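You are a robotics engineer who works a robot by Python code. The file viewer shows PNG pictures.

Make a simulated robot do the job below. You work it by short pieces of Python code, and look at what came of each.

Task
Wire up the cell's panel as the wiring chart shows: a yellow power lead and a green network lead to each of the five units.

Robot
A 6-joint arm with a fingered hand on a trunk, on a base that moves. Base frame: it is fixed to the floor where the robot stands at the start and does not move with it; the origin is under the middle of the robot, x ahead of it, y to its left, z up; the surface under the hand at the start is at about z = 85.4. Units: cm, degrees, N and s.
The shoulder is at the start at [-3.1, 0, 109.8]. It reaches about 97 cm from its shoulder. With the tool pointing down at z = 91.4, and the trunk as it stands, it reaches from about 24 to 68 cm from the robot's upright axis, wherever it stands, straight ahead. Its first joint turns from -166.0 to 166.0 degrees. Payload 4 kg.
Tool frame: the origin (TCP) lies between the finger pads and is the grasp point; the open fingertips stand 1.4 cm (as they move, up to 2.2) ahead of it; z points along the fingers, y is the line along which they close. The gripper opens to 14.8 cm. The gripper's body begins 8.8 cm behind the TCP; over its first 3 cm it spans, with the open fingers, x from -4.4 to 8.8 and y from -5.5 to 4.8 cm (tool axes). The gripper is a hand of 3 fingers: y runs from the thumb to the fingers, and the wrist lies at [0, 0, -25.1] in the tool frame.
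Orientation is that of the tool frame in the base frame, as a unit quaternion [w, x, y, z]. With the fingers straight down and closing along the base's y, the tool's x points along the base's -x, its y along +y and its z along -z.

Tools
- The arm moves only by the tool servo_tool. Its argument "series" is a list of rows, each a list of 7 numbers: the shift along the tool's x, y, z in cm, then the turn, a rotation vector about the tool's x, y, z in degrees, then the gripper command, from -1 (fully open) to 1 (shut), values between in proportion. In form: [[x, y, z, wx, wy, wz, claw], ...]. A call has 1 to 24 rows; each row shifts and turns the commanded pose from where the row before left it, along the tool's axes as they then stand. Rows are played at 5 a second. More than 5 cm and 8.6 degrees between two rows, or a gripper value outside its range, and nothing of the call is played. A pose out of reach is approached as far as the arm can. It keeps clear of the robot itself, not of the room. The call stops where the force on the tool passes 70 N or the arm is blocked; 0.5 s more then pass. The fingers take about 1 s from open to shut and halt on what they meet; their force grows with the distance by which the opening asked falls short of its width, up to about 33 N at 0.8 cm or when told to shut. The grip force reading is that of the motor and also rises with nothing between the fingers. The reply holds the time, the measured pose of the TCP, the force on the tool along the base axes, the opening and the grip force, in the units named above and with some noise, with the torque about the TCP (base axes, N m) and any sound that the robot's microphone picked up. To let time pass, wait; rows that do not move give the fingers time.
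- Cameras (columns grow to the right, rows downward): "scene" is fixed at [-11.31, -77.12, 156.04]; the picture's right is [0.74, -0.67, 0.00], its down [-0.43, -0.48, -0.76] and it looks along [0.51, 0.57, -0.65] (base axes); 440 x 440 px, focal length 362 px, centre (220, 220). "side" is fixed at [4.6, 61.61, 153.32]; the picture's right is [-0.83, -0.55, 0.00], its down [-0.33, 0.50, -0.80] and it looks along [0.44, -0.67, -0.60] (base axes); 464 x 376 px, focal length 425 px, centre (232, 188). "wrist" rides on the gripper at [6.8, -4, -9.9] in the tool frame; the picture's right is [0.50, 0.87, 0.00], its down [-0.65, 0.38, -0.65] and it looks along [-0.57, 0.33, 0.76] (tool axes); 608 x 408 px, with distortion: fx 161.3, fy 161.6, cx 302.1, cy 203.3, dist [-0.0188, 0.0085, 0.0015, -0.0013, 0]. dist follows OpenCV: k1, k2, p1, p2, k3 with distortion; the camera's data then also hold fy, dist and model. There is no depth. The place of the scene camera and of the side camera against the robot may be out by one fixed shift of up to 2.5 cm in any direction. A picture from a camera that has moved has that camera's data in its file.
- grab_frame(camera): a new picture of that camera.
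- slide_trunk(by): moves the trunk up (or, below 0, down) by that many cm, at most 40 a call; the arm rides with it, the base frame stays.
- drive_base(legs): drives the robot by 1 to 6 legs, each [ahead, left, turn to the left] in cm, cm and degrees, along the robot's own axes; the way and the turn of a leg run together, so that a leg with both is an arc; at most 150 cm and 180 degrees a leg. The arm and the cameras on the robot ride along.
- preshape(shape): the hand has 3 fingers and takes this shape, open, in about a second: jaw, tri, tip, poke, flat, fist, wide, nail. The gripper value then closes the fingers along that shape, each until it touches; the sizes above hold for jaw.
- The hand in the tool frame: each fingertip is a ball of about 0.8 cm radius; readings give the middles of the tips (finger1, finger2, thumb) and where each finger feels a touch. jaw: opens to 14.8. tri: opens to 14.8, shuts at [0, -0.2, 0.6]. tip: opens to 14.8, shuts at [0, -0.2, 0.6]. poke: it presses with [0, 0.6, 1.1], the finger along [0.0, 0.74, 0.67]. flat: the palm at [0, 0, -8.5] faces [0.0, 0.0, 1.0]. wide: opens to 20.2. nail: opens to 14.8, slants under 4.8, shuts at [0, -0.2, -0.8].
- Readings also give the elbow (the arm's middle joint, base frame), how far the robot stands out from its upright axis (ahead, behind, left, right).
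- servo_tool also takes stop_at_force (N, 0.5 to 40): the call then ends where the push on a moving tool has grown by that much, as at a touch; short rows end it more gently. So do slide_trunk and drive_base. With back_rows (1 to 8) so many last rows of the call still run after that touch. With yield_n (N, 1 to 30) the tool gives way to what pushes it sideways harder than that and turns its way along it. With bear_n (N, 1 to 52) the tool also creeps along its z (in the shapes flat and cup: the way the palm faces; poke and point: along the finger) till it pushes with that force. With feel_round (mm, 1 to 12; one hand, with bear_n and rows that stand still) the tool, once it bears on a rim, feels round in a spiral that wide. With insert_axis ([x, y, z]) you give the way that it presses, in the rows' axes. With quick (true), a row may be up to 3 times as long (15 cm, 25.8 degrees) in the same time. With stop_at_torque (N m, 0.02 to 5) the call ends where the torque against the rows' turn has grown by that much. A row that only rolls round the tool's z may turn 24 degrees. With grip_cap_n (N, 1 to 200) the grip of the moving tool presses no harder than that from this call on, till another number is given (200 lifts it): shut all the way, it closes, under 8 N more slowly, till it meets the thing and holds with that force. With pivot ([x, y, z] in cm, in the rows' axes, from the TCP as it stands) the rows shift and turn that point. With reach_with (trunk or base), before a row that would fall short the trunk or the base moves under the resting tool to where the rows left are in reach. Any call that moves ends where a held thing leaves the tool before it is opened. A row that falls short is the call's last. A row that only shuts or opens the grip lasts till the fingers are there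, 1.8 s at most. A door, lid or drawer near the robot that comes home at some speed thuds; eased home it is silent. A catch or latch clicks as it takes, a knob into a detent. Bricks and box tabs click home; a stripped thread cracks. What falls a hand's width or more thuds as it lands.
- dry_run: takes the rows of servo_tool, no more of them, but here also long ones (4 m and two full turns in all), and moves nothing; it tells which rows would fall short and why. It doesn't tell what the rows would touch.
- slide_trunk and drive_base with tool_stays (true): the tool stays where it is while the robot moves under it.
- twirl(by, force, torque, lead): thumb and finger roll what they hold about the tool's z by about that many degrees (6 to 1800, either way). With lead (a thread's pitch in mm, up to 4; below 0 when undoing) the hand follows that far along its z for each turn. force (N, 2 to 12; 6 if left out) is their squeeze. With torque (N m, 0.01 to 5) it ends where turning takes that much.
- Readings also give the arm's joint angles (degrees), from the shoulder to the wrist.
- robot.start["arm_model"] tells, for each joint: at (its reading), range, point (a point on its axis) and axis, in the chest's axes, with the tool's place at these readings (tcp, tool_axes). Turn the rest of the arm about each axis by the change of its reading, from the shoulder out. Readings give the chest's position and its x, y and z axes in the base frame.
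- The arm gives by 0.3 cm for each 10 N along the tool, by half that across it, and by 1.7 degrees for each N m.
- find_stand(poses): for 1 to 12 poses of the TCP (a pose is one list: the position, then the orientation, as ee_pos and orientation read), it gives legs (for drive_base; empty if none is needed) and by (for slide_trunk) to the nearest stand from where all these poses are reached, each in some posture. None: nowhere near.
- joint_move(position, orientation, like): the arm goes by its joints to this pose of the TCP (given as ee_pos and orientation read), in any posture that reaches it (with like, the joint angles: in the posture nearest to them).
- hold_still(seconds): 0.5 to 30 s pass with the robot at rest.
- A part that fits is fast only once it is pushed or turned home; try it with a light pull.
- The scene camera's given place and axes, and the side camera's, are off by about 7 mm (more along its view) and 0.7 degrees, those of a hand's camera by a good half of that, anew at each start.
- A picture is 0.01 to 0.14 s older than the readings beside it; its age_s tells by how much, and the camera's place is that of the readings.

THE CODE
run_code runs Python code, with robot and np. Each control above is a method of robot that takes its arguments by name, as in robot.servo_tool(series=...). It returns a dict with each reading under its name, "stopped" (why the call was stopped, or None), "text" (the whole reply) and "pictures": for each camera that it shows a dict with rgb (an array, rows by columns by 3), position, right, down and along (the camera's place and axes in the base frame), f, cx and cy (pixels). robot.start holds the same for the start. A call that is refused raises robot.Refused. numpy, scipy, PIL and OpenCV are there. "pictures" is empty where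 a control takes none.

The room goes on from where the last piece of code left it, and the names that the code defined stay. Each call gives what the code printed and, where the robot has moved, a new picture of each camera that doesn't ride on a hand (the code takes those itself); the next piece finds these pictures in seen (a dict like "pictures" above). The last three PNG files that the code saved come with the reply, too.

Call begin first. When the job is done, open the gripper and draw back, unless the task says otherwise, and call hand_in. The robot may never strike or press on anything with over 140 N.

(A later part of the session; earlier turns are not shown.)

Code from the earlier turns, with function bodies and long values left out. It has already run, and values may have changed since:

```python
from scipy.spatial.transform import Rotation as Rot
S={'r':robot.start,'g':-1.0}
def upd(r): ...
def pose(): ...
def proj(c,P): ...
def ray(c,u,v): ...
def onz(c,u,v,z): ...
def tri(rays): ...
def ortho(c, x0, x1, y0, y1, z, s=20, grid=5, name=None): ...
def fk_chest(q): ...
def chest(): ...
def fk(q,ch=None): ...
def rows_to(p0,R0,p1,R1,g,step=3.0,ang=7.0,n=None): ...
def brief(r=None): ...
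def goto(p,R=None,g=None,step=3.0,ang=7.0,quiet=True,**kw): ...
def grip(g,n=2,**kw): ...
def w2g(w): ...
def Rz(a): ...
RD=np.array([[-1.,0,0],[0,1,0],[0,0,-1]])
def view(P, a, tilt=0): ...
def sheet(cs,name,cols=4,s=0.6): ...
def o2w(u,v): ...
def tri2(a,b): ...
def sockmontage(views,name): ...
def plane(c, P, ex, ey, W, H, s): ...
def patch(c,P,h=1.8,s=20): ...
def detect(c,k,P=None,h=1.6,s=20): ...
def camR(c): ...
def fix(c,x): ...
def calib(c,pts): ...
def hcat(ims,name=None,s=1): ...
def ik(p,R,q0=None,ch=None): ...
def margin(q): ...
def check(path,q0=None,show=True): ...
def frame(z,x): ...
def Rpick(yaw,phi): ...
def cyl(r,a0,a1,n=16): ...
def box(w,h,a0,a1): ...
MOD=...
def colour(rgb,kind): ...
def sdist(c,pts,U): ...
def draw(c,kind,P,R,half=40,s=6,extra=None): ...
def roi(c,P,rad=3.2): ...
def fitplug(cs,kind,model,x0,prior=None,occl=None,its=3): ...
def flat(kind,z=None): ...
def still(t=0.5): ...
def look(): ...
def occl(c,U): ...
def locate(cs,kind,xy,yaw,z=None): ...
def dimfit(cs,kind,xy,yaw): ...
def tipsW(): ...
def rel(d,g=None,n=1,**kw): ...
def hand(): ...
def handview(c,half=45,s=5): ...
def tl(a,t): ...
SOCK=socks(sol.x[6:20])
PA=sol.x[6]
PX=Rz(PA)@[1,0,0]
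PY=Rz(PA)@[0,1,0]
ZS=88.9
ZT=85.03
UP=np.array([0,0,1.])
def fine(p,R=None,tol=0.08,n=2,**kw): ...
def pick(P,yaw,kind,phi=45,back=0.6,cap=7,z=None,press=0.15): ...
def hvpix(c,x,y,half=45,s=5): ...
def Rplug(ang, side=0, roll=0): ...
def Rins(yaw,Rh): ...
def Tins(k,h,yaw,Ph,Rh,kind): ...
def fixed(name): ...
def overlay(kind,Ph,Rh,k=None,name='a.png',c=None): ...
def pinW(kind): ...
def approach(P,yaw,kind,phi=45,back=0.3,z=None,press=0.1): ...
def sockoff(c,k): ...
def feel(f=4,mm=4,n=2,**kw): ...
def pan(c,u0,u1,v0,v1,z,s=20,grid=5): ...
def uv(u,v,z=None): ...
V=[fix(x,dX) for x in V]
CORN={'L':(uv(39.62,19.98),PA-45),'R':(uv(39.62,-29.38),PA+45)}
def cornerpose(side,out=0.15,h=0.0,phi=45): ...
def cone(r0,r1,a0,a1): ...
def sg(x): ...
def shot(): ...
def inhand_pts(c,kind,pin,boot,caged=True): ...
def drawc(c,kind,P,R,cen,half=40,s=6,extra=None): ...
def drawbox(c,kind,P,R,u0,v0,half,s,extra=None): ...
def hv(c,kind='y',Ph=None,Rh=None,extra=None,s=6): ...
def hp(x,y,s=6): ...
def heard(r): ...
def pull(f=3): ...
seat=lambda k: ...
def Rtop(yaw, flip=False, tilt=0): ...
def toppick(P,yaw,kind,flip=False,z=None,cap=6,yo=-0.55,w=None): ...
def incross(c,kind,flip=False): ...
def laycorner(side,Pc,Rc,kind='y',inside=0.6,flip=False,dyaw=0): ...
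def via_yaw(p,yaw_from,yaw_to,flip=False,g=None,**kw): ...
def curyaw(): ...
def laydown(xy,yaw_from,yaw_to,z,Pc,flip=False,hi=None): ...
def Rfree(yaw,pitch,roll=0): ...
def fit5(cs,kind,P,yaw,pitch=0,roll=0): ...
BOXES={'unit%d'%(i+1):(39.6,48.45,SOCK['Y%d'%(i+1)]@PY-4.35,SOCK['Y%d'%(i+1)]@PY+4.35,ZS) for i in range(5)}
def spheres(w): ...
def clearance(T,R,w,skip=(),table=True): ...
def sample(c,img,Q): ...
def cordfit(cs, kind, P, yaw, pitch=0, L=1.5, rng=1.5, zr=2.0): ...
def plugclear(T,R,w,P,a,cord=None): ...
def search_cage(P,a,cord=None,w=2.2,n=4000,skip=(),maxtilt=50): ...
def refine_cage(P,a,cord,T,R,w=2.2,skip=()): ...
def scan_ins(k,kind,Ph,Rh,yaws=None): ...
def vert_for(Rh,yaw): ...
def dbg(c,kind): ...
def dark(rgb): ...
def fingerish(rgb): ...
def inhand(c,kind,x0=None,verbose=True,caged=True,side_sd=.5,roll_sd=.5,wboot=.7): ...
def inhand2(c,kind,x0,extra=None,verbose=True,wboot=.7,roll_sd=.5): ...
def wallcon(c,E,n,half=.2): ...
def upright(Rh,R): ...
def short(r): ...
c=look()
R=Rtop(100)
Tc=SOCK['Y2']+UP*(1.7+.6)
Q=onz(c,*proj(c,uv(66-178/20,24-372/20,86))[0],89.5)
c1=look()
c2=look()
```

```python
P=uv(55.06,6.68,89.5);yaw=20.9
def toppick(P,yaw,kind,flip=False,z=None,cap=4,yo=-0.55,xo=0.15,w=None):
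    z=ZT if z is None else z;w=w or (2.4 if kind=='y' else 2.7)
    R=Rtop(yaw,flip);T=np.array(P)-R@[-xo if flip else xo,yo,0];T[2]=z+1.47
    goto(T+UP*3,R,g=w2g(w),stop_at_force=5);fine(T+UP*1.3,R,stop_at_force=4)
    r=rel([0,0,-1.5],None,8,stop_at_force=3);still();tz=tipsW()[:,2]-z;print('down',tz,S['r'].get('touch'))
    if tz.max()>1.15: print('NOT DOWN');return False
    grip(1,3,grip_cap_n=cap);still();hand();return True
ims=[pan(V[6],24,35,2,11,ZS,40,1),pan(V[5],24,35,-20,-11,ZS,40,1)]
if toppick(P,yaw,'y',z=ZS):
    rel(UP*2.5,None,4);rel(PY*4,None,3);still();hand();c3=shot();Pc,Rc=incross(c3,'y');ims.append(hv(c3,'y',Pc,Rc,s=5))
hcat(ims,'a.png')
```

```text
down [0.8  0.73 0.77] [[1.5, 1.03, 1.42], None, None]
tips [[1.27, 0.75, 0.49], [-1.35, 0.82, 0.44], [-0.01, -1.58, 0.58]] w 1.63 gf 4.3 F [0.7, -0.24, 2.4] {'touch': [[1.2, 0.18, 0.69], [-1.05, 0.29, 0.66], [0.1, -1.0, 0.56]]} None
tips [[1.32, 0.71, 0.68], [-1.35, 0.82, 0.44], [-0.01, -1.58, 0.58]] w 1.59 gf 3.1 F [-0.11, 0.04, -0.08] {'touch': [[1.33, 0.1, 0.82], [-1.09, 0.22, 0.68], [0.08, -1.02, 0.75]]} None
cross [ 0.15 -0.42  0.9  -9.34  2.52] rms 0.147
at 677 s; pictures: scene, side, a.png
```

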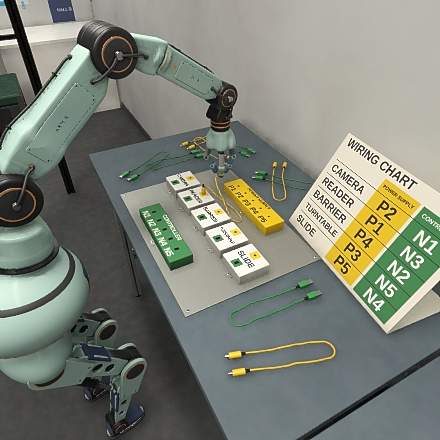

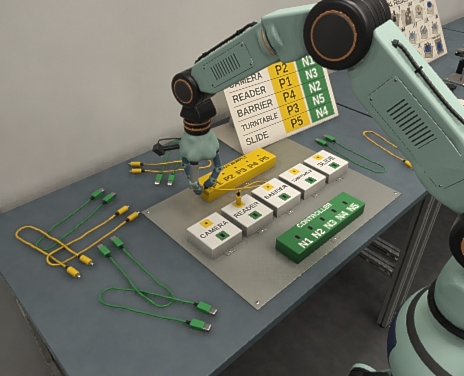

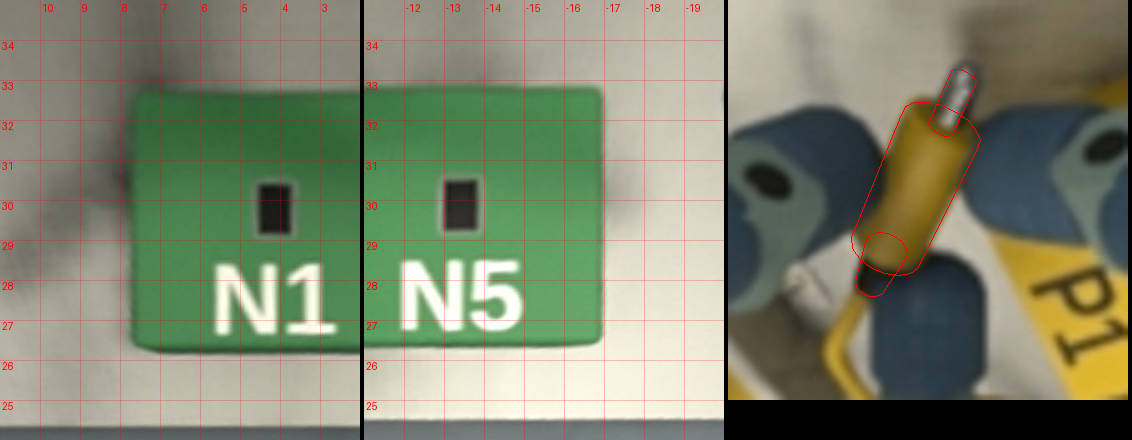

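```python
BOXES['psu']=(55.3,62.0,-17.05,7.65,ZS);BOXES['ctl']=(26.3,32.8,-17.05,7.65,ZS)
def wipe_plan(E,n,Pc,Rc,kind='y',tau=48,depth=0.55,gap=0.35):
    # the plug's axis points at the wall and tau below the level
    L=MOD[kind]['L'];R=vert_for(Rc,np.degrees(np.arctan2(n[1],n[0])));ax=np.cross(UP,n)
    R=Rot.from_rotvec(ax*np.radians(tau)).as_matrix()@R
    tip=E-n*gap-UP*depth;T=tip-R@(Pc+L*Rc[:,0]);return T,R,ax
E=uv(56.0,7.65);n=-PY
T,R,ax=wipe_plan(E,n,Pc,Rc);print(T,R@Rc[:,0],clearance(T,R,1.6))
p,R0=pose()
path=[(p+UP*2,Rtop(-40)),(T+UP*4,Rot.from_rotvec(-ax*np.radians(15)).as_matrix()@R),(T+UP*3,R),(T,R),(T+n*1.7+UP*.7,Rot.from_rotvec(-ax*np.radians(25)).as_matrix()@R)]
check(path)
```

```text
[56.11 -5.   90.68] [-0.17 -0.68 -0.71] [(0.4, 'psu', 'f1.0'), (3.02, 'unit2', 'f1.2')]
[56.1 -4.  94.4] [  4.  34.   0.  80.   1.  58. 126.] margin 46 err 0.00 j6min 56
[56.1 -5.  94.7] [ 19.  36.   0.  83.  41.  62. 162.] margin 10 err 0.00 j6min 62
[56.1 -5.  93.7] [ 23.  42.   0.  82.  55.  70. 150.] margin 22 err 0.00 j6min 70
[56.1 -5.  90.7] [ 23.  45.   0.  82.  56.  69. 147.] margin 25 err 0.00 j6min 69
[55.7 -6.6 91.4] [ 16.  37.   0.  83.  31.  56. 169.] margin 3 err 0.00 j6min 56
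at 677 s; pictures: none, as the robot has not moved
```

```python
for p_,R_ in path[:3]: goto(p_,R_,step=1.5,ang=5)
still();hand();c1=shot();Pc,Rc=incross(c1,'y')
T,R,ax=wipe_plan(E,n,Pc,Rc)
fine(T+UP*1.0,R,n=1);r=goto(T,R,step=.25,stop_at_force=2.5);still();c2=shot()
ims=[hv(c2,'y',Pc,Rc,extra=[E],s=4)]
G=Pc*[0,1,1]+[0.05,0,0];Lr=np.linalg.norm(Pc+2.2*Rc[:,0]-G);g0=T+R@G;tip=E-n*0.2-UP*0.55
for tau in (62,76,90):
    g=tip-n*Lr*np.cos(np.radians(tau))+UP*Lr*np.sin(np.radians(tau))
    r=goto(g-R@G,R,step=.2,stop_at_force=8);still();hand();ims.append(hv(shot(),s=4))
hcat(ims,'a.png')
```

```text
tips [[1.42, 0.72, 0.55], [-1.35, 0.82, 0.44], [-0.01, -1.58, 0.58]] w 1.62 gf 3.0 F [0.08, -0.1, -0.15] {'touch': [[1.34, 0.11, 0.79], [-1.19, 0.24, 0.75], [0.1, -1.01, 0.74]]} None
cross [  0.16  -0.37   0.92 -11.53   4.32] rms 0.147
tips [[1.26, 0.71, 0.54], [-1.35, 0.82, 0.44], [0.02, -1.53, 0.63]] w 1.58 gf 3.3 F [0.36, 0.13, -0.29] {'touch': [[1.26, 0.09, 1.22], [-1.02, 0.15, 0.65], [-0.01, -0.93, 0.73]]} None
goto: err 0.18 cm 0.2 deg pos [55.88, -6.36, 91.29] F [-0.7, -0.4, 0.0] w 0.29 gf 0.0 q [24.2, 44.7, 0.0, 81.4, 55.4, 70.0, 149.7] stop: stopped in row 4: the held thing left the tool; the commanded pose is now the measured one
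tips [[0.71, 0.4, 0.5], [-0.75, 0.45, 0.66], [-0.08, -0.64, 0.64]] w 0.0 gf 4.5 F [0.04, 0.54, -0.2] {} None
tips [[0.71, 0.4, 0.5], [-0.53, 0.37, 0.73], [-0.04, -0.52, 0.7]] w 0.0 gf 4.1 F [-0.21, 0.06, -0.12] {} None
at 694 s; pictures: scene, side, a.png
```

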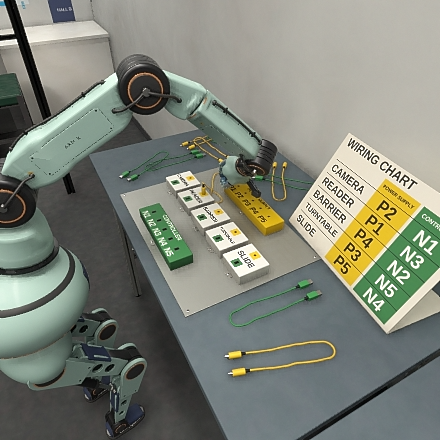

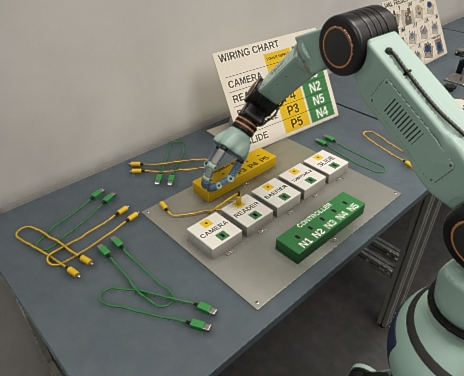

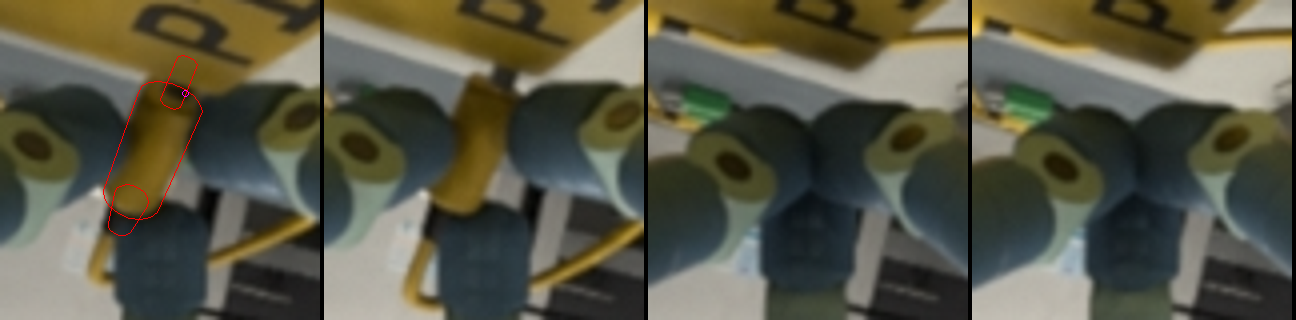

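```python
def tovert(R):
    z=R[:,2];ax=np.cross(z,-UP);s=np.linalg.norm(ax)
    return R if s<1e-6 else Rot.from_rotvec(ax/s*np.arctan2(s,z@-UP)).as_matrix()@R
def yawof(R): R=tovert(R);return np.degrees(np.arctan2(R[1,0],R[0,0]))
def evalpath(path,w):
    p0,R0=pose();q=np.array(S['r']['joint angles'],float);m=1e9;j6=1e9;cl=1e9;ang=0
    for p,R in path:
        p=np.array(p,float);rv=Rot.from_matrix(R0.T@R).as_rotvec();ang+=np.degrees(np.linalg.norm(rv))
        n=max(1,int(np.ceil(max(np.linalg.norm(p-p0)/6,np.degrees(np.linalg.norm(rv))/15))))
        for i in range(1,n+1):
            pp=p0+(p-p0)*i/n;RR=R0@Rot.from_rotvec(rv*i/n).as_matrix();q,e=ik(pp,RR,q)
            if e>0.1: return None
            m=min(m,margin(q));j6=min(j6,abs(q[5]));cl=min(cl,clearance(pp,RR,w)[0][0])
            if m<1: return None
        p0,R0=p,R
    return dict(m=m,j6=j6,cl=cl,ang=ang,q=q)
def plan(T,R,hi=95,w=None,turn=None):
    p0,R0=pose();T=np.array(T,float);w=S['r']['grip_width'] if w is None else w
    A=np.array([p0[0],p0[1],max(hi,p0[2])]);B=np.array([T[0],T[1],max(hi,T[2])])
    y0,y1=yawof(R0),yawof(R);d=(y1-y0+180)%360-180;cands=[]
    if turn is None and abs(d)<100: cands.append([(A,R0),(B,R),(T,R)])
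    for dd in (d,d-360*np.sign(d)):
        if turn is not None and dd*turn<0: continue
        n=max(1,int(np.ceil(abs(dd)/90)))
        for M in (None,np.array([45,(A[1]+B[1])/2,max(A[2],B[2])])):
            f=(lambda s:A+(B-A)*s) if M is None else (lambda s:A+(M-A)*min(1,s*4) if s<.5 else B+(M-B)*min(1,(1-s)*4))
            cands.append([(A,R0)]+[(f(.2+.6*i/n),Rtop(y0+dd*i/n)) for i in range(n+1)]+[(B,R),(T,R)])
    for path in cands:
        e=evalpath(path,w)
        if e and e['j6']>11 and e['cl']>-0.05: return path,e
    print('no path',[ (lambda e:e and {k:np.round(v,1) for k,v in e.items()})(evalpath(p,w)) for p in cands]);return None,None
def move(T,R,hi=95,g=None,step=2.0,ang=6,turn=None,w=None):
    path,e=plan(T,R,hi,w=w,turn=turn)
    if path is None: raise Exception('no path')
    for p_,R_ in path:
        p0,R0=pose()
        if np.linalg.norm(p0-p_)<0.25 and np.degrees(Rot.from_matrix(R0.T@R_).magnitude())<1: continue
        r=goto(p_,R_,g=g,step=step,ang=ang)
        if r['stopped']: raise Exception(r['stopped'])
grip(w2g(3),2);move(uv(58,17,97),Rtop(60),g=w2g(7));c=look()
pan(c,44,68,4,28,86,24,2).save('a.png')
```

```text
no path [None, None, None, None]
Traceback (most recent call last):
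  File "code82", line 41, in <module>
    grip(w2g(3),2);move(uv(58,17,97),Rtop(60),g=w2g(7));c=look()
                   ~~~~^^^^^^^^^^^^^^^^^^^^^^^^^^^^^^^^
  File "code82", line 35, in move
    if path is None: raise Exception('no path')
                     ^^^^^^^^^^^^^^^^^^^^^^^^^^
Exception: no path
at 696 s; pictures: scene, side
```

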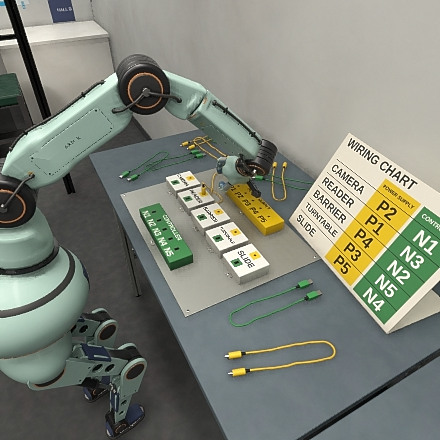

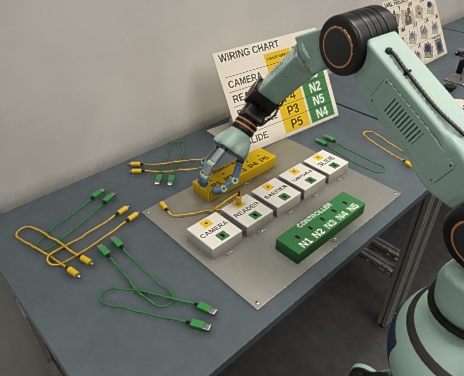

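```python
def plan(T,R,hi=95,w=None,turn=None):
    p0,R0=pose();T=np.array(T,float);w=S['r']['grip_width'] if w is None else w
    A=np.array([p0[0],p0[1],max(hi,p0[2])]);B=np.array([T[0],T[1],max(hi,T[2])])
    y0,y1=yawof(R0),yawof(R);d=(y1-y0+180)%360-180;cands=[]
    if (turn is None or turn*d>0) and abs(d)<100: cands.append([(A,R0),(B,R),(T,R)])
    for M in (None,np.array([45,(A[1]+B[1])/2,max(A[2],B[2])])):
      for dd in (d,d-360*np.sign(d)):
        if turn is not None and dd*turn<0: continue
        n=max(1,int(np.ceil(abs(dd)/90)))
        for cut in (0,35):
            if abs(dd)<2*cut: continue
            ya,yb=y0+np.sign(dd)*cut,y0+dd-np.sign(dd)*cut
            f=(lambda s:A+(B-A)*s) if M is None else (lambda s:A+(M-A)*min(1,s*4) if s<.5 else B+(M-B)*min(1,(1-s)*4))
            cands.append([(A,R0)]+[(f(.2+.6*i/n),Rtop(ya+(yb-ya)*i/n)) for i in range(n+1)]+[(B,R),(T,R)])
    ev=[]
    for path in cands:
        e=evalpath(path,w);ev.append(e)
        if e and e['j6']>11 and e['cl']>-0.05: return path,e
    print('no path',[e and {k:np.round(v,1) for k,v in e.items()} for e in ev]);return None,None
move(uv(58,17,97),Rtop(60),g=w2g(7));c=look()
pan(c,44,68,4,28,86,24,2).save('a.png')
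```

```text
at 706 s; pictures: scene, side, a.png
```

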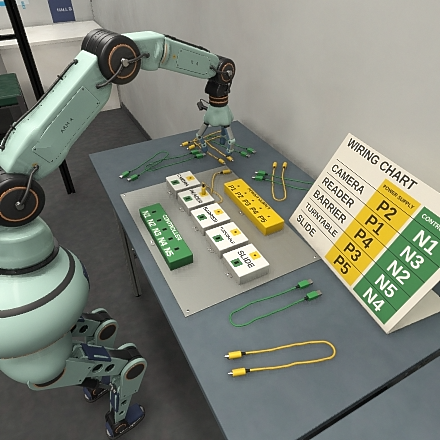

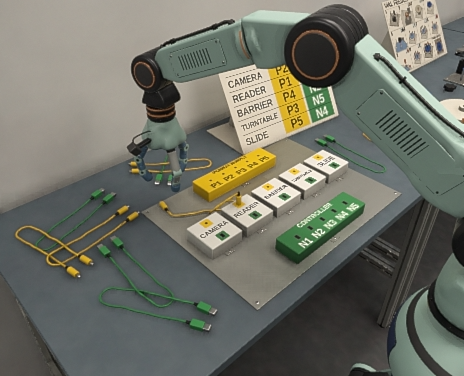

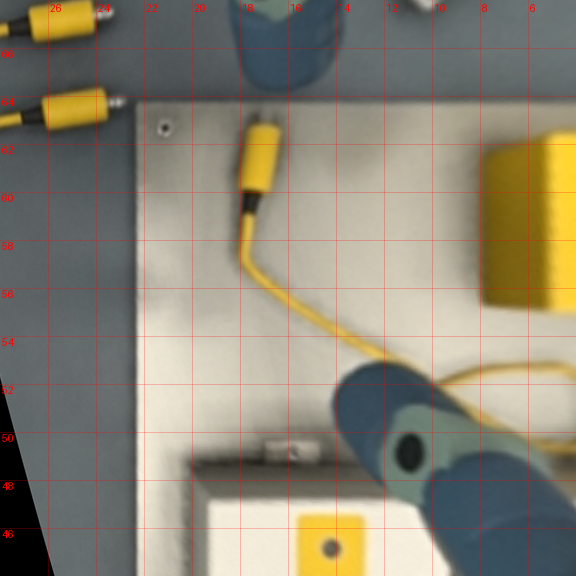

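```python
ZP=85.4
def pencil_pose(P,yaw,z,phi=45,back=0.55):
    Rp=Rpick(yaw,phi);G=np.array(P,float)-back*Rz(yaw)[:,0];G[2]=z+0.8;return G-Rp@[0,0.55,0.6],Rp
def pencil(P,yaw,kind,z,phi=45,back=0.55,cap=6,press=0.2,relook=True,hi=95,turn=None):
    T,R=pencil_pose(P,yaw,z,phi,back);w1=1.75 if kind=='y' else 2.1
    print('clear',clearance(T,R,w1+.6,skip=('panel',) if abs(z-ZP)<.1 else ()))
    move(T+UP*5,R,hi,g=w2g(5.5),w=5.5,turn=turn);c=look();ims=[]
    if relook:
        P2,y2=locate([c],kind,P,yaw,z)
        if np.linalg.norm(P2-P)<0.7 and abs(y2-yaw)<10: P=(P+P2)/2;yaw=(yaw+y2)/2
        else: print('views disagree');draw(c,kind,P,Rz(yaw),40,5).save('a.png');return False
    T,R=pencil_pose(P,yaw,z,phi,back)
    goto(T+UP*2.5,R,g=w2g(w1+0.6));fine(T+UP*1.2,R,stop_at_force=4)
    goto(T+UP*0.75,R);grip(w2g(w1),3)
    r=rel([0,0,-1.2],None,8,stop_at_force=3.5);still();tz=tipsW()[:,2]-z;print('down',tz,S['r'].get('touch'))
    ims.append(draw(shot(),kind,P,Rz(yaw),40,5))
    if max(tz[:2])>1.0: print('NOT DOWN');hcat(ims,'a.png');return False
    rel([0,0,-press],None,1);grip(1,3,grip_cap_n=cap);rel([0,0,2],None,4);still();hand();ims.append(hv(shot(),s=5));hcat(ims,'a.png')
    t=S['r'].get('touch');return bool(t and t[0] and t[1])
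P,yaw=locate([c],'y',uv(61.4,17.2),-24,ZP)
print(pencil(P,yaw,'y',ZP))
```

```text
plug [63.68  1.56 86.  ] yaw -24.3 rms 0.200
clear [(0.34, 'table', 'f1.0'), (3.09, 'unit1', 'body')]
plug [63.83  1.69 86.  ] yaw -24.5 rms 0.115
down [0.93 0.94 2.68] [[1.07, 1.14, 1.47], [-1.11, 1.05, 1.56], None]
tips [[1.08, 0.42, 0.45], [-1.13, 0.4, 0.57], [0.05, -0.72, 0.37]] w 0.7 gf 5.8 F [-0.04, 0.23, -0.31] {'touch': [[0.59, 0.53, 0.73], [-0.72, 0.74, 0.7], [0.13, -0.22, 0.87]]} None
True
at 728 s; pictures: scene, side, a.png
```

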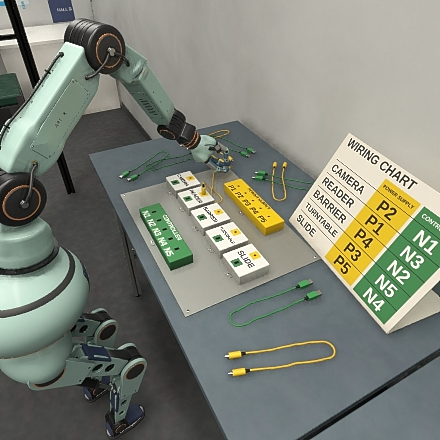

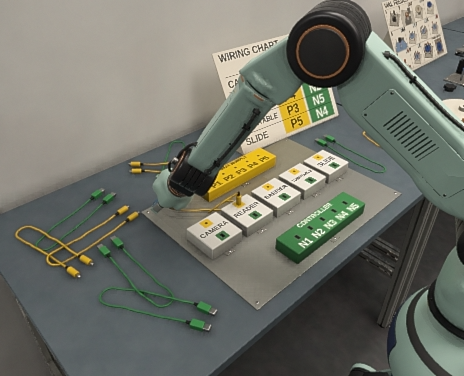

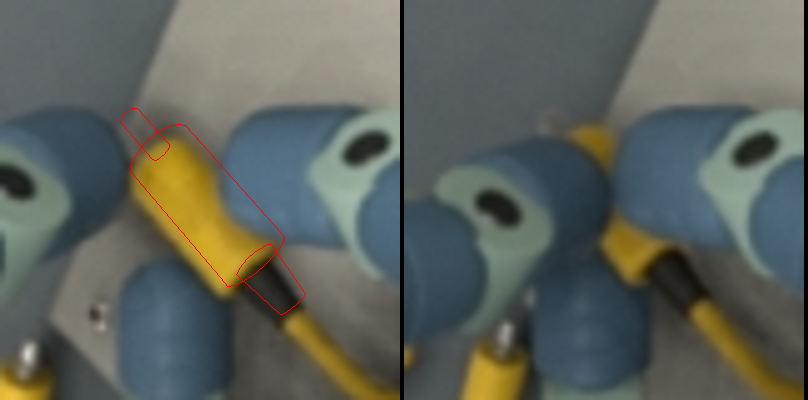

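```python
CORN['PL']=(uv(55.3,7.62),PA-45);CORN['PR']=(uv(55.3,-17.05),PA+45)
def corner(side,kind='y',cap=6,hi=93.5,out=0.15,turn=None):
    C,cy=CORN[side];T,Rc=cornerpose(side,out=out,h=0.5);w1=1.55 if kind=='y' else 1.9
    print('clear',clearance(T-UP*1.2,Rc,w1))
    move(T+UP*1.2,Rc,hi,turn=turn,step=1.8,ang=5);T,Rc=cornerpose(side,out=out,h=0.5);fine(T,Rc,step=1,n=1);t=S['r'].get('touch')
    if not(t and t[0] and t[1]): print('LOST');hand();return False
    r=rel([0,0,-0.8],None,6,stop_at_force=2.5);c1=shot();print('on corner',Rz(cy).T@(tipsW()[:2].mean(0)-C))
    grip(w2g(w1),2);r=rel([0,0,-1.0],None,8,stop_at_force=2.5);c2=shot();print('sunk',(tipsW()-C)[:,2],r.get('touch'))
    grip(1,3,grip_cap_n=cap);still();hand()
    rel(UP*1.5,None,3);rel(UP*0.8-Rz(cy)[:,0]*1.5,None,2);still();hand();c3=shot()
    S['ims']=[hv(c1,extra=[C],s=4),hv(c2,extra=[C],s=4)];S['c']=c3
    t=S['r'].get('touch');return bool(t and all(t))
if corner('PL'):
    c3=S['c'];Ph,Rh,xh=inhand2(c3,'y',[0,-.2,1.0,3.5,0,0],lambda P,R:[R[0,0]/.08]);hcat(S['ims']+[hv(c3,'y',Ph,Rh)],'a.png')
else: hcat(S.get('ims',[])+[hv(shot())],'a.png')
```

```text
clear [(0.51, 'psu', 'f2.0tip'), (0.84, 'unit2', 'f1.1')]
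on corner [-0.09  0.09  1.07]
sunk [0.21 0.23 1.77] [[0.75, 0.65, 0.27], None, [-0.14, -0.79, 0.81]]
tips [[1.34, 0.7, 0.47], [-1.17, 0.6, 0.51], [0.0, -1.42, 0.47]] w 1.42 gf 5.0 F [-0.37, -0.33, 0.26] {'touch': [[0.71, 0.53, 0.51], [-0.69, 0.25, 0.65], [-0.17, -0.9, 0.91]]} None
tips [[1.21, 0.63, 0.48], [-1.17, 0.63, 0.57], [-0.03, -1.31, 0.52]] w 1.28 gf 5.9 F [0.12, 0.11, 0.12] {'touch': [[0.77, 0.56, 0.5], [-0.66, 0.32, 0.71], [-0.25, -0.84, 0.78]]} None
in hand [ 0.52 -0.8   1.48 53.61 14.65  0.03] rms 0.233 pri [-0.22  1.11  0.72  0.03  0.93  0.73  3.16] tip [ 1.07 -2.51  2.74]
at 742 s; pictures: scene, side, a.png
```

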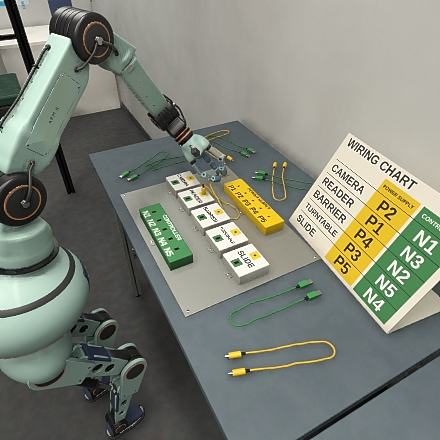

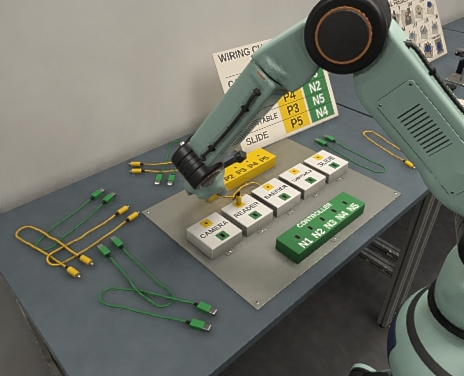

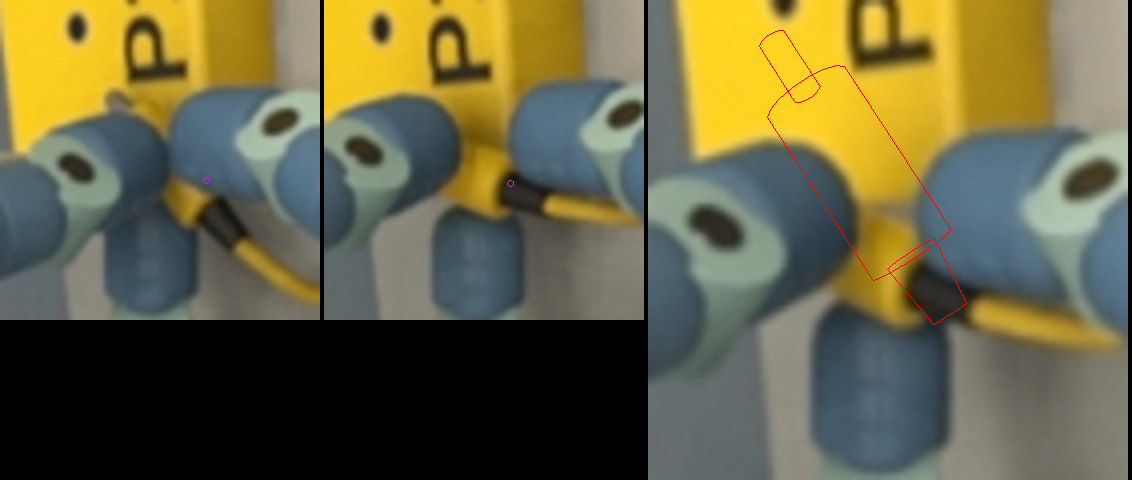

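```python
p,R=pose();goto(uv(56,13,93.5),R,step=1.2);goto(uv(56,14,93),Rpick(-40,85),step=1.2,ang=4);still();hand();c=shot()
Ph,Rh,xh=inhand2(c,'y',[-0.3,-.4,1.4,4.0,-2.5,0])
si=fixed('side');sc=fixed('scene');P=c['tp']+c['tR']@Ph;Rw=c['tR']@Rh
hcat([hv(c,'y',Ph,Rh),draw(si,'y',P,Rw,20,12),draw(sc,'y',P,Rw,20,12)],'a.png',0.9)
```

```text
tips [[1.21, 0.63, 0.48], [-1.17, 0.63, 0.57], [-0.03, -1.31, 0.52]] w 1.27 gf 5.7 F [-0.34, -0.04, -0.12] {'touch': [[0.61, 0.57, 0.62], [-0.71, 0.3, 0.7], [-0.16, -0.78, 0.8]]} None
in hand [ -0.37  -0.4    1.16  51.19 -18.09  -0.  ] rms 0.148 pri [-0.05  0.14  0.25 -0.    0.56  0.35] tip [-1.05 -2.03  2.47]
at 747 s; pictures: scene, side, a.png
```

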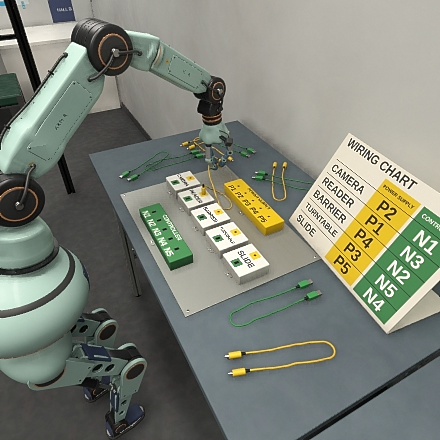

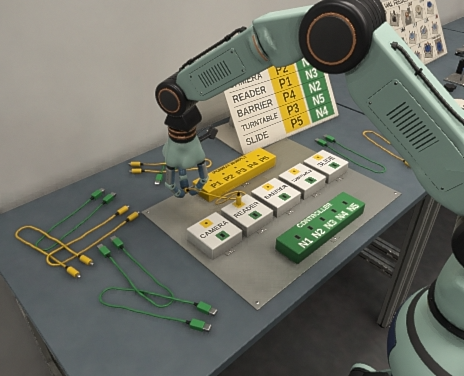

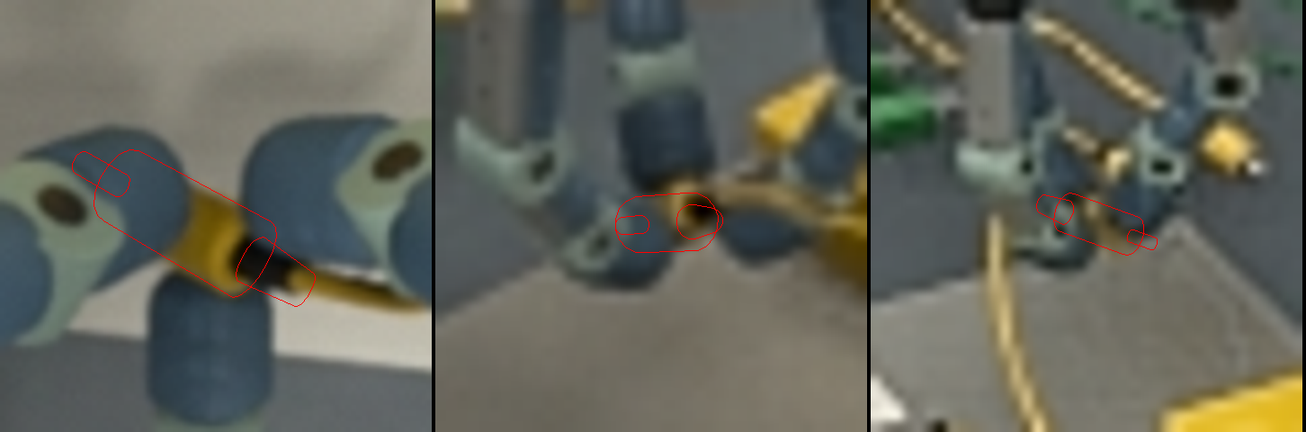

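```python
def wipe(E,n,Ph,Rh,kind,goal=(0.3,-0.95),depth=0.5,turn=None,hi=94,cap=4):
    L=MOD[kind]['L'];pin=Ph+L*Rh[:,0];a=Rh[:,0];G=Ph+a*(0.6-Ph[2])/a[2];Lr=np.linalg.norm(pin-G)
    d=np.array([goal[0]-pin[0],goal[1]-pin[1],0]);dist=np.linalg.norm(d);d/=dist
    w=RD@-d;R=Rz(np.degrees(np.arctan2(n[1],n[0])-np.arctan2(w[1],w[0])))@RD
    half=.2 if kind=='y' else .4
    T0=E-n*(half+.25)-UP*depth-R@pin
    print('wipe dist %.2f'%dist,clearance(T0,R,1.3))
    move(T0+UP*1.5,R,hi,turn=turn,step=1.5,ang=5);fine(T0+UP*1.0,R,n=1)
    r=goto(T0,R,step=.25,stop_at_force=2.5,grip_cap_n=cap);off=np.array([0,0,pose()[0][2]-T0[2]]) if r['stopped'] else np.zeros(3);ims=[hv(shot(),kind,Ph,Rh,extra=[E],s=4)]
    if off[2]>0.35: print('too high');S['ims']=ims;return False
    for s in (.35,.7,1.0):
        q=pin+d*dist*s;q[2]=0.6+np.sqrt(max(.1,Lr**2-np.sum((q-G)[:2]**2)))
        r=goto(E-n*half-UP*depth-R@q+off*(1-s),R,step=.25,stop_at_force=8)
        if r['stopped']: break
    still();hand();S['c']=shot();S['ims']=ims;S['guess']=(G,q)
    rel(-n*0.25+UP*1.5,None,3);return True
def x_from(G,q,kind):
    a=(q-G)/np.linalg.norm(q-G);P=q-MOD[kind]['L']*a;return list(P)+[np.degrees(np.arctan2(-a[1],a[2]))/10,np.degrees(np.arcsin(a[0]))/10,0]
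if wipe(uv(55.3,4.5),PX,Ph,Rh,'y'):
    goto(uv(54,12,93),step=1.2);grip(1,2,grip_cap_n=7);still();hand();c=shot();Ph,Rh,xh=inhand2(c,'y',x_from(*S['guess'],'y'))
    hcat(S['ims']+[hv(S['c'],s=4),hv(c,'y',Ph,Rh)],'a.png')
```

```text
wipe dist 1.73 [(1.03, 'Y2', 'f1.1'), (1.34, 'psu', 'f3.0tip')]
tips [[1.12, 0.57, 0.57], [-1.08, 0.53, 0.65], [0.01, -1.06, 0.53]] w 0.99 gf 4.1 F [-2.91, 0.28, 1.68] {'touch': [[0.64, 0.45, 0.86], [-0.45, 0.36, 0.6], [0.12, -0.32, 0.59]]} None
tips [[0.9, 0.33, 0.52], [-0.82, 0.35, 0.55], [0.0, -0.78, 0.44]] w 0.75 gf 4.6 F [-0.19, -0.18, -0.22] {'touch': [[0.31, 0.32, 0.59], [-0.44, 0.28, 1.01], [-0.04, -0.35, 0.77]]} None
in hand [ 0.01 -0.18  2.3  21.   -0.95  0.  ] rms 0.285 pri [-3.7  -3.64  1.45  0.   -0.13 -0.39] tip [-0.02 -0.97  4.36]
at 761 s; pictures: scene, side, a.png
```

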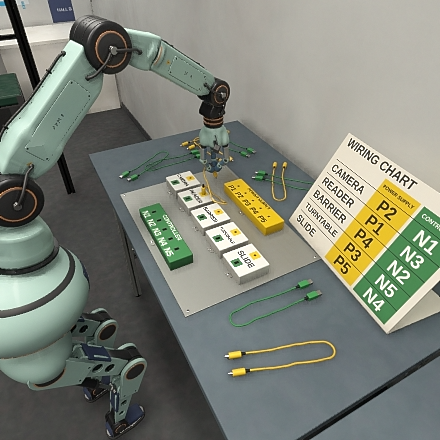

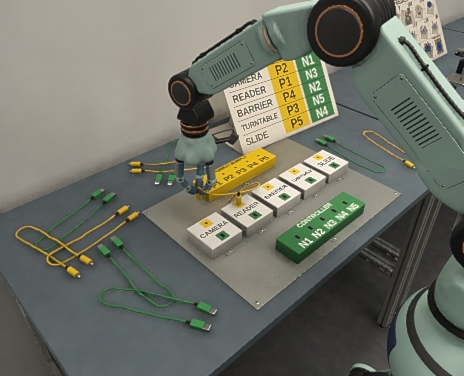

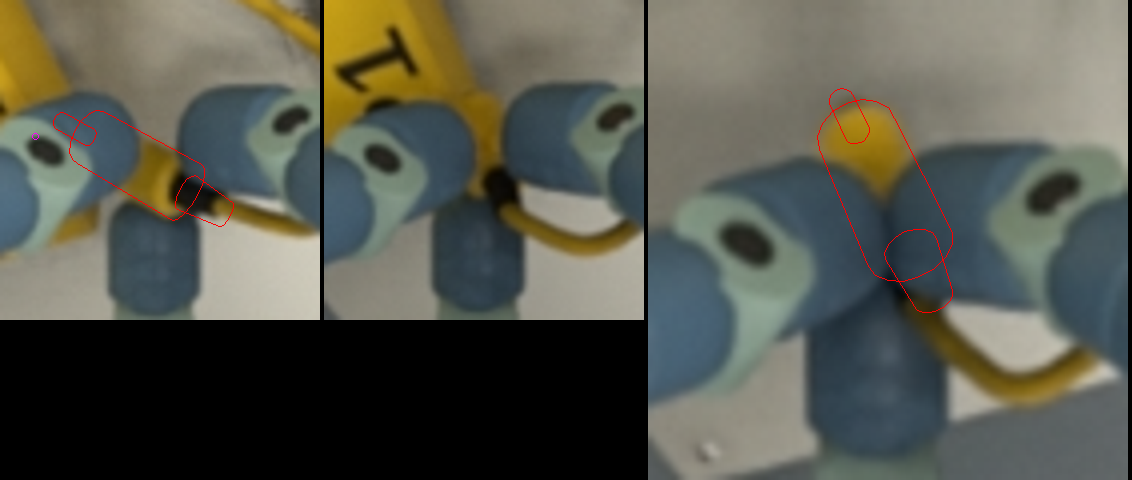

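```python
si=fixed('side');sc=fixed('scene')
def bootfit(c,kind,x0,others=()):
    tips=c['tips']
    def loc(x): return x[:3],Rplug(x[3]*10,x[4]*10)
    def mod(x):
        P,R=loc(x);return c['tp']+c['tR']@P,c['tR']@R
    def pri(x):
        P,R=loc(x);q=(tips-P)@R;d=np.hypot(q[:,1],q[:,2]);return np.r_[(d-d.mean())/.05,(d.mean()-.88)/.15]*1.2
    x,e=fitplug([c]+list(others),kind,mod,x0,prior=pri,occl=occl,its=4);P,R=loc(x);print(x*[1,1,1,10,10],e,'tip',P+2.2*R[:,0],'tips along',((tips-P)@R)[:,0]);return P,R,x
Ph,Rh,xh=bootfit(c,'y',[0,-.2,2.3,1.5,0]);P=c['tp']+c['tR']@Ph;Rw=c['tR']@Rh
hcat([hv(c,'y',Ph,Rh),draw(si,'y',P,Rw,20,12),draw(sc,'y',P,Rw,20,12)],'a.png',0.9)
```

```text
[ 0.29 -0.3   1.26 30.4  14.91] 0.22294803968628193 tip [ 0.86 -1.37  3.1 ] tips along [-0.77 -1.2  -0.52]
at 761 s; pictures: a.png
```

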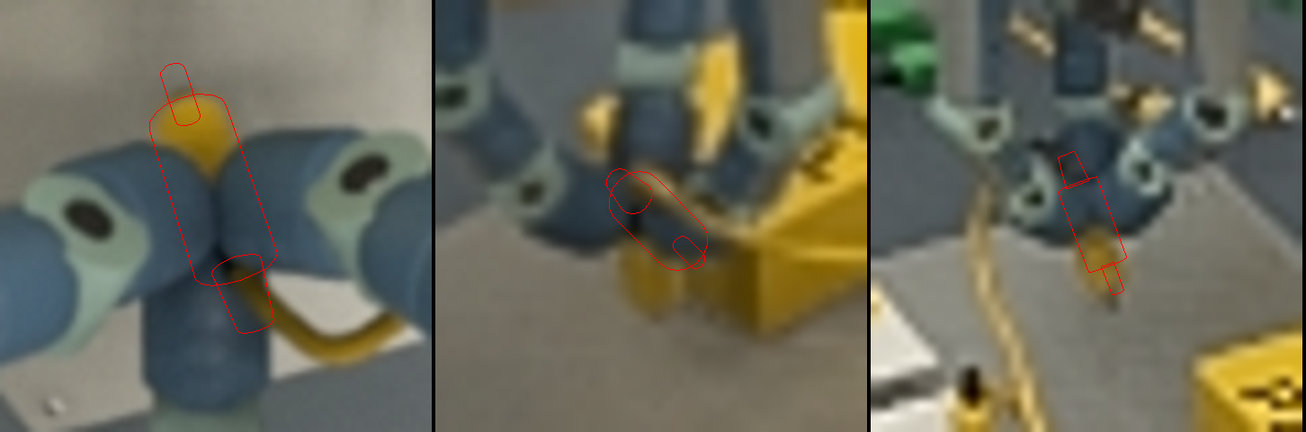

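```python
def withhand(v,c):
    v=dict(v);v.update(tp=c['tp'],tR=c['tR'],tips=c['tips'],skip2=False);return v
def bootfit(c,kind,x0,others=()):
    tips=c['tips']
    def loc(x): return x[:3],Rplug(x[3]*10,x[4]*10)
    def mod(x):
        P,R=loc(x);return c['tp']+c['tR']@P,c['tR']@R
    def pri(x):
        P,R=loc(x);q=(tips-P)@R;d=np.hypot(q[:,1],q[:,2]);return np.r_[(d-d.mean())/.06,(d.mean()-.88)/.15,(q[:,0].mean()+2.0)/.2]*1.2
    x,e=fitplug([c]+[withhand(v,c) for v in others],kind,mod,x0,prior=pri,occl=occl,its=4);P,R=loc(x);print(x*[1,1,1,10,10],e,'tip',P+2.2*R[:,0],'tips along',((tips-P)@R)[:,0]);return P,R,x
bootfit(c,'y',[0,-.2,2.5,1,0])
Ph,Rh,xh=bootfit(c,'y',[0,-.2,2.5,1,0],[si,sc]);P=c['tp']+c['tR']@Ph;Rw=c['tR']@Rh
hcat([hv(c,'y',Ph,Rh),draw(si,'y',P,Rw,20,12),draw(sc,'y',P,Rw,20,12)],'a.png',0.9)
```

```text
[-0.07 -0.28  2.47 11.13 -3.03] 0.10621854162871784 tip [-0.19 -0.7   4.63] tips along [-2.08 -1.97 -1.9 ]
[ 0.   -0.29  2.27 12.89 -1.08] 0.17874834397675762 tip [-0.04 -0.78  4.42] tips along [-1.86 -1.81 -1.68]
at 761 s; pictures: a.png
```

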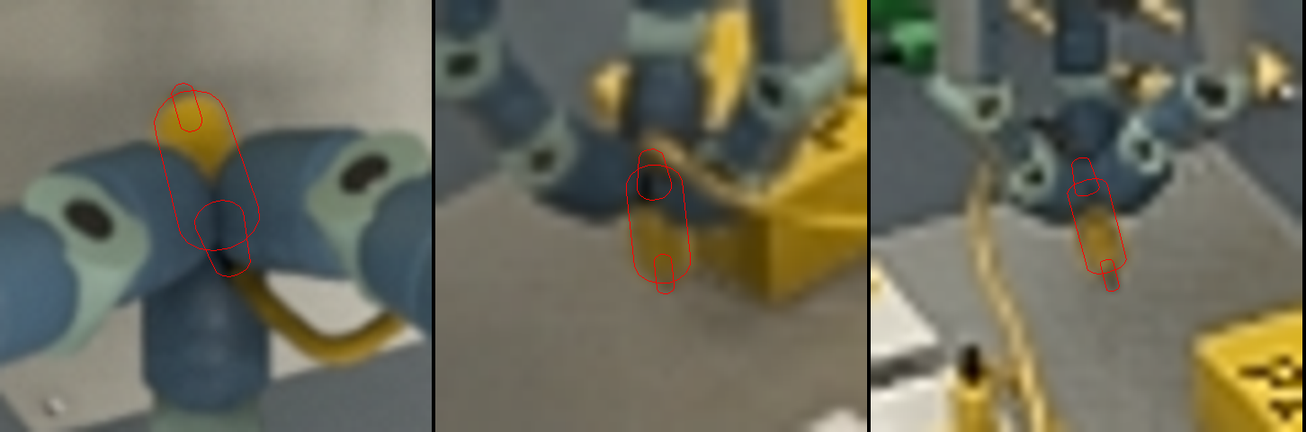

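```python
Ph=np.array([-0.02,-0.29,2.3]);Rh=Rplug(12.5,-1.5)
R=upright(Rh,pose()[1]);pin=Ph+2.2*Rh[:,0]
def posavg(n=2):
    ps=[]
    for i in range(n):
        still();ps.append(pose()[0])
    return np.mean(ps,0)
def tap(xy,R,pin,f=2,start=0.45,down=1.2):
    T=np.array([xy[0],xy[1],ZS])-R@pin
    fine(T+UP*start,R,step=1,n=2,tol=.07)
    r=rel(-UP*down,None,int(down/.08),stop_at_force=f);still();p=pose()[0];F=np.array(S['r']['mean force']);d=p-T
    print('tap at',np.array([(np.array([xy[0],xy[1],0])-SOCK[KK])@PX,(np.array([xy[0],xy[1],0])-SOCK[KK])@PY]),'-> tip off',np.array([d@PX,d@PY,d[2]]),'F',np.array([F@PX,F@PY,F[2]]),'stopped' if r['stopped'] else 'RAN');return d[2]
KK='P1'
goto(pose()[0]+UP*2,step=1.5);goto(SOCK[KK]+PX*1.2+UP*1.5-R@pin,R,step=1.5,ang=4)
z0=tap(SOCK[KK]+PX*1.2,R,pin);c1=shot();rel(UP*0.6,None,2)
z1=tap(SOCK[KK],R,pin);c2=shot();hand()
hcat([hv(c1,'y',Ph,Rh,extra=[SOCK[KK]]),hv(c2,'y',Ph,Rh,extra=[SOCK[KK]]),draw(fixed('side'),'y',*seat(KK),20,12)],'a.png',0.9)
```

```text
tap at [ 1.2 -0. ] -> tip off [ 0.05 -0.19 -0.17] F [-0.08  0.52  1.51] stopped
tap at [0. 0.] -> tip off [ 0.15  0.19 -0.24] F [-0.18 -0.03  0.11] stopped
tips [[0.92, 0.29, 0.48], [-0.77, 0.38, 0.45], [0.0, -0.78, 0.44]] w 0.53 gf 4.9 F [-0.18, 0.01, 0.11] {'touch': [[0.36, 0.28, 0.75], [-0.49, 0.35, 1.02], [-0.04, -0.25, 0.81]]} None
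at 775 s; pictures: scene, side, a.png
```

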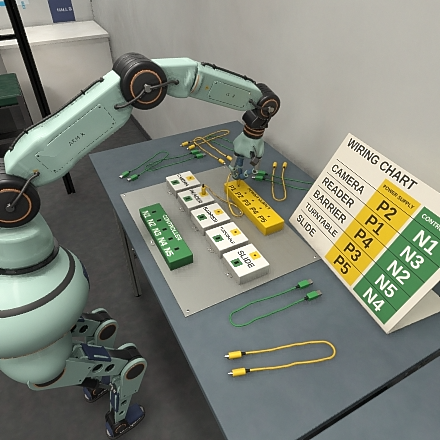

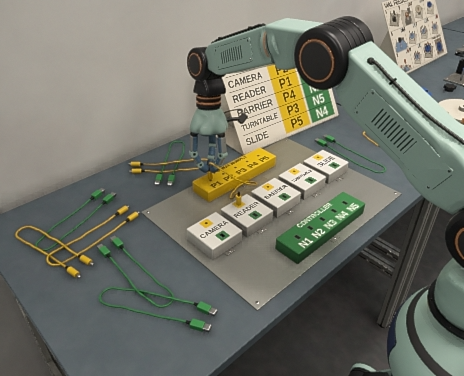

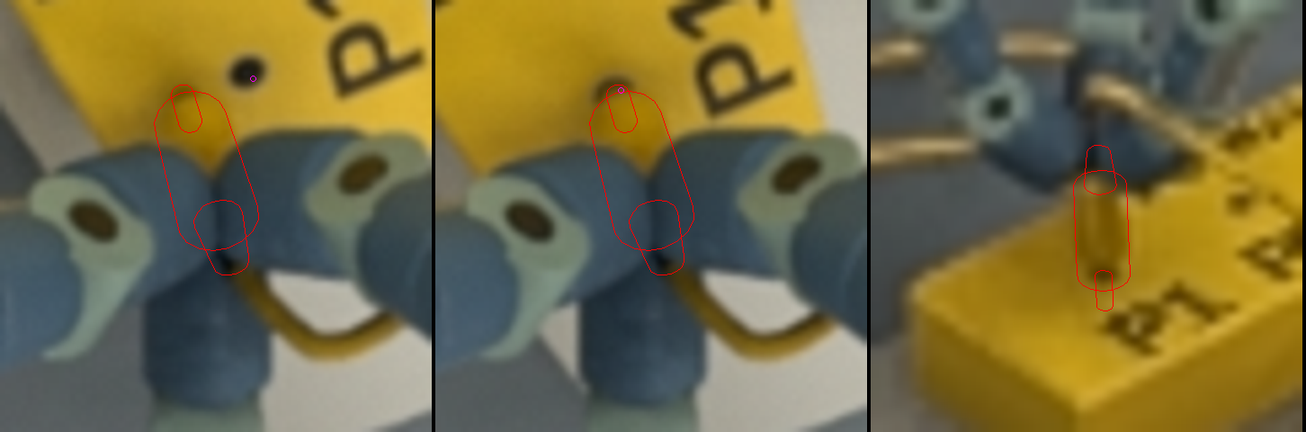

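```python
def pushsteps(k,Ph,Rh,kind,n=8,dz=0.15,fmax=18,cap=None):
    for i in range(n):
        kw={} if cap is None else dict(grip_cap_n=cap)
        r=rel(-UP*dz,None,1,**kw);h=heard(r);r2=still();h+=heard(r2);F=np.array(r2['mean force']);p,R=pose();d=p+R@(Ph+MOD[kind]['L']*Rh[:,0])-SOCK[k]
        print('tip',np.array([d@PX,d@PY,d[2]]),'F',np.array([F@PX,F@PY,F[2]]),'gf',r2['gripper_force'],'tips',np.array(r2['fingertips']).ravel(),h)
        if h or F[2]>fmax or r['stopped']: return h
pushsteps('P1',Ph,Rh,'y',n=5,fmax=9);c=shot()
hcat([hv(c,'y',Ph,Rh,extra=[SOCK[KK]]),draw(fixed('side'),'y',*seat(KK),20,12)],'a.png',0.8)
```

```text
tip [ 0.11  0.18 -0.25] F [0.48 0.58 2.46] gf 6.9 tips [ 0.92  0.29  0.48 -0.76  0.27  0.51  0.04 -0.58  0.42] []
tip [-0.07  0.1  -0.18] F [0.5  1.03 4.21] gf 7.1 tips [ 0.92  0.29  0.48 -0.8   0.34  0.62  0.04 -0.58  0.42] []
tip [-0.18  0.22 -0.31] F [-0.    0.17  5.28] gf 7.4 tips [ 0.92  0.29  0.48 -0.8   0.34  0.62  0.04 -0.58  0.42] []
tip [-0.    0.18 -0.36] F [-0.09  0.48  7.86] gf 6.9 tips [ 0.92  0.29  0.48 -0.8   0.34  0.62  0.04 -0.58  0.42] []
tip [-0.    0.19 -0.38] F [0.3  0.87 8.9 ] gf 6.8 tips [ 0.92  0.29  0.48 -0.8   0.34  0.62  0.04 -0.58  0.42] []
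at 780 s; pictures: scene, side, a.png
```

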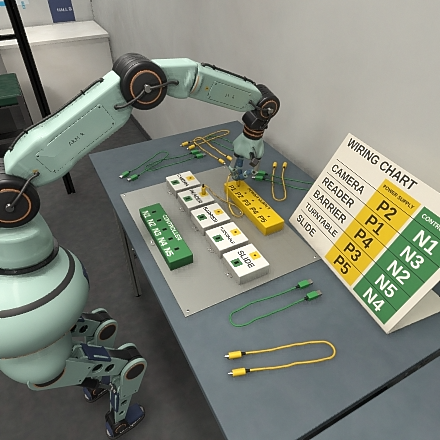

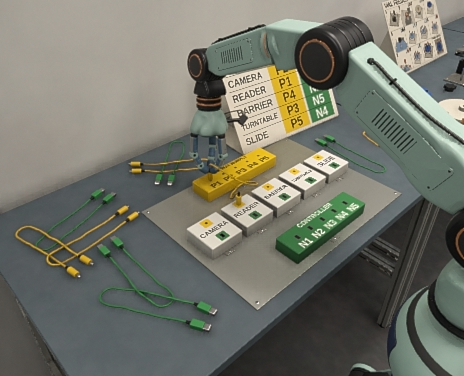

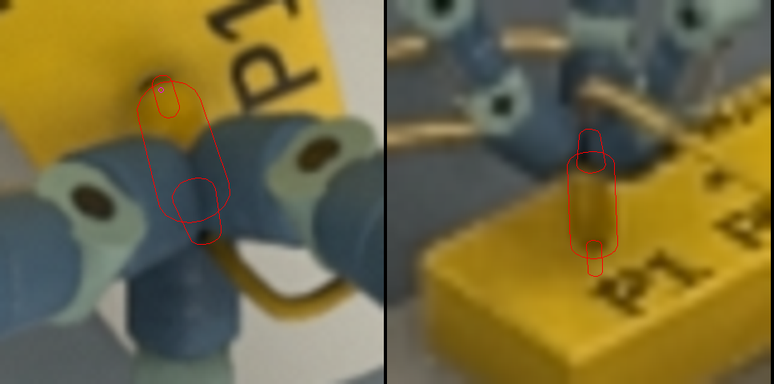

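```python
rel(UP*0.5,None,2);still();c1=shot()
rel(PX*0.12-PY*0.18,None,1);still();c2=shot()
r=rel(-UP*1.2,None,14,stop_at_force=2.5);still();print(pinW('y')-SOCK['P1'],S['r']['mean force'])
h=pushsteps('P1',Ph,Rh,'y',n=8,dz=.2,fmax=16,cap=10);c=shot()
hcat([hv(x,extra=[SOCK[KK]],s=5) for x in (c1,c2,c)]+[draw(fixed('side'),'y',*seat(KK),16,12)],'a.png',0.8)
```

```text
[ 0.04 -0.12 -0.32] [0.34, 0.57, 0.83]
tip [ 0.05 -0.08 -0.33] F [-0.79  0.4   4.73] gf 10.3 tips [ 0.83  0.28  0.59 -0.8   0.34  0.62 -0.08 -0.46  0.42] []
tip [ 0.01 -0.1  -0.37] F [-0.01  1.6   8.27] gf 9.7 tips [ 0.83  0.28  0.59 -0.86  0.42  0.59 -0.08 -0.46  0.42] []
tip [-0.01 -0.08 -0.46] F [-0.37  1.11 10.81] gf 10.1 tips [ 0.74  0.44  0.53 -0.86  0.42  0.59  0.   -0.47  0.3 ] []
tip [-0.02 -0.   -0.79] F [-0.78  0.78  9.11] gf 10.1 tips [ 0.74  0.44  0.53 -0.86  0.42  0.59  0.   -0.47  0.3 ] ['heard: snap']
at 788 s; pictures: scene, side, a.png
```

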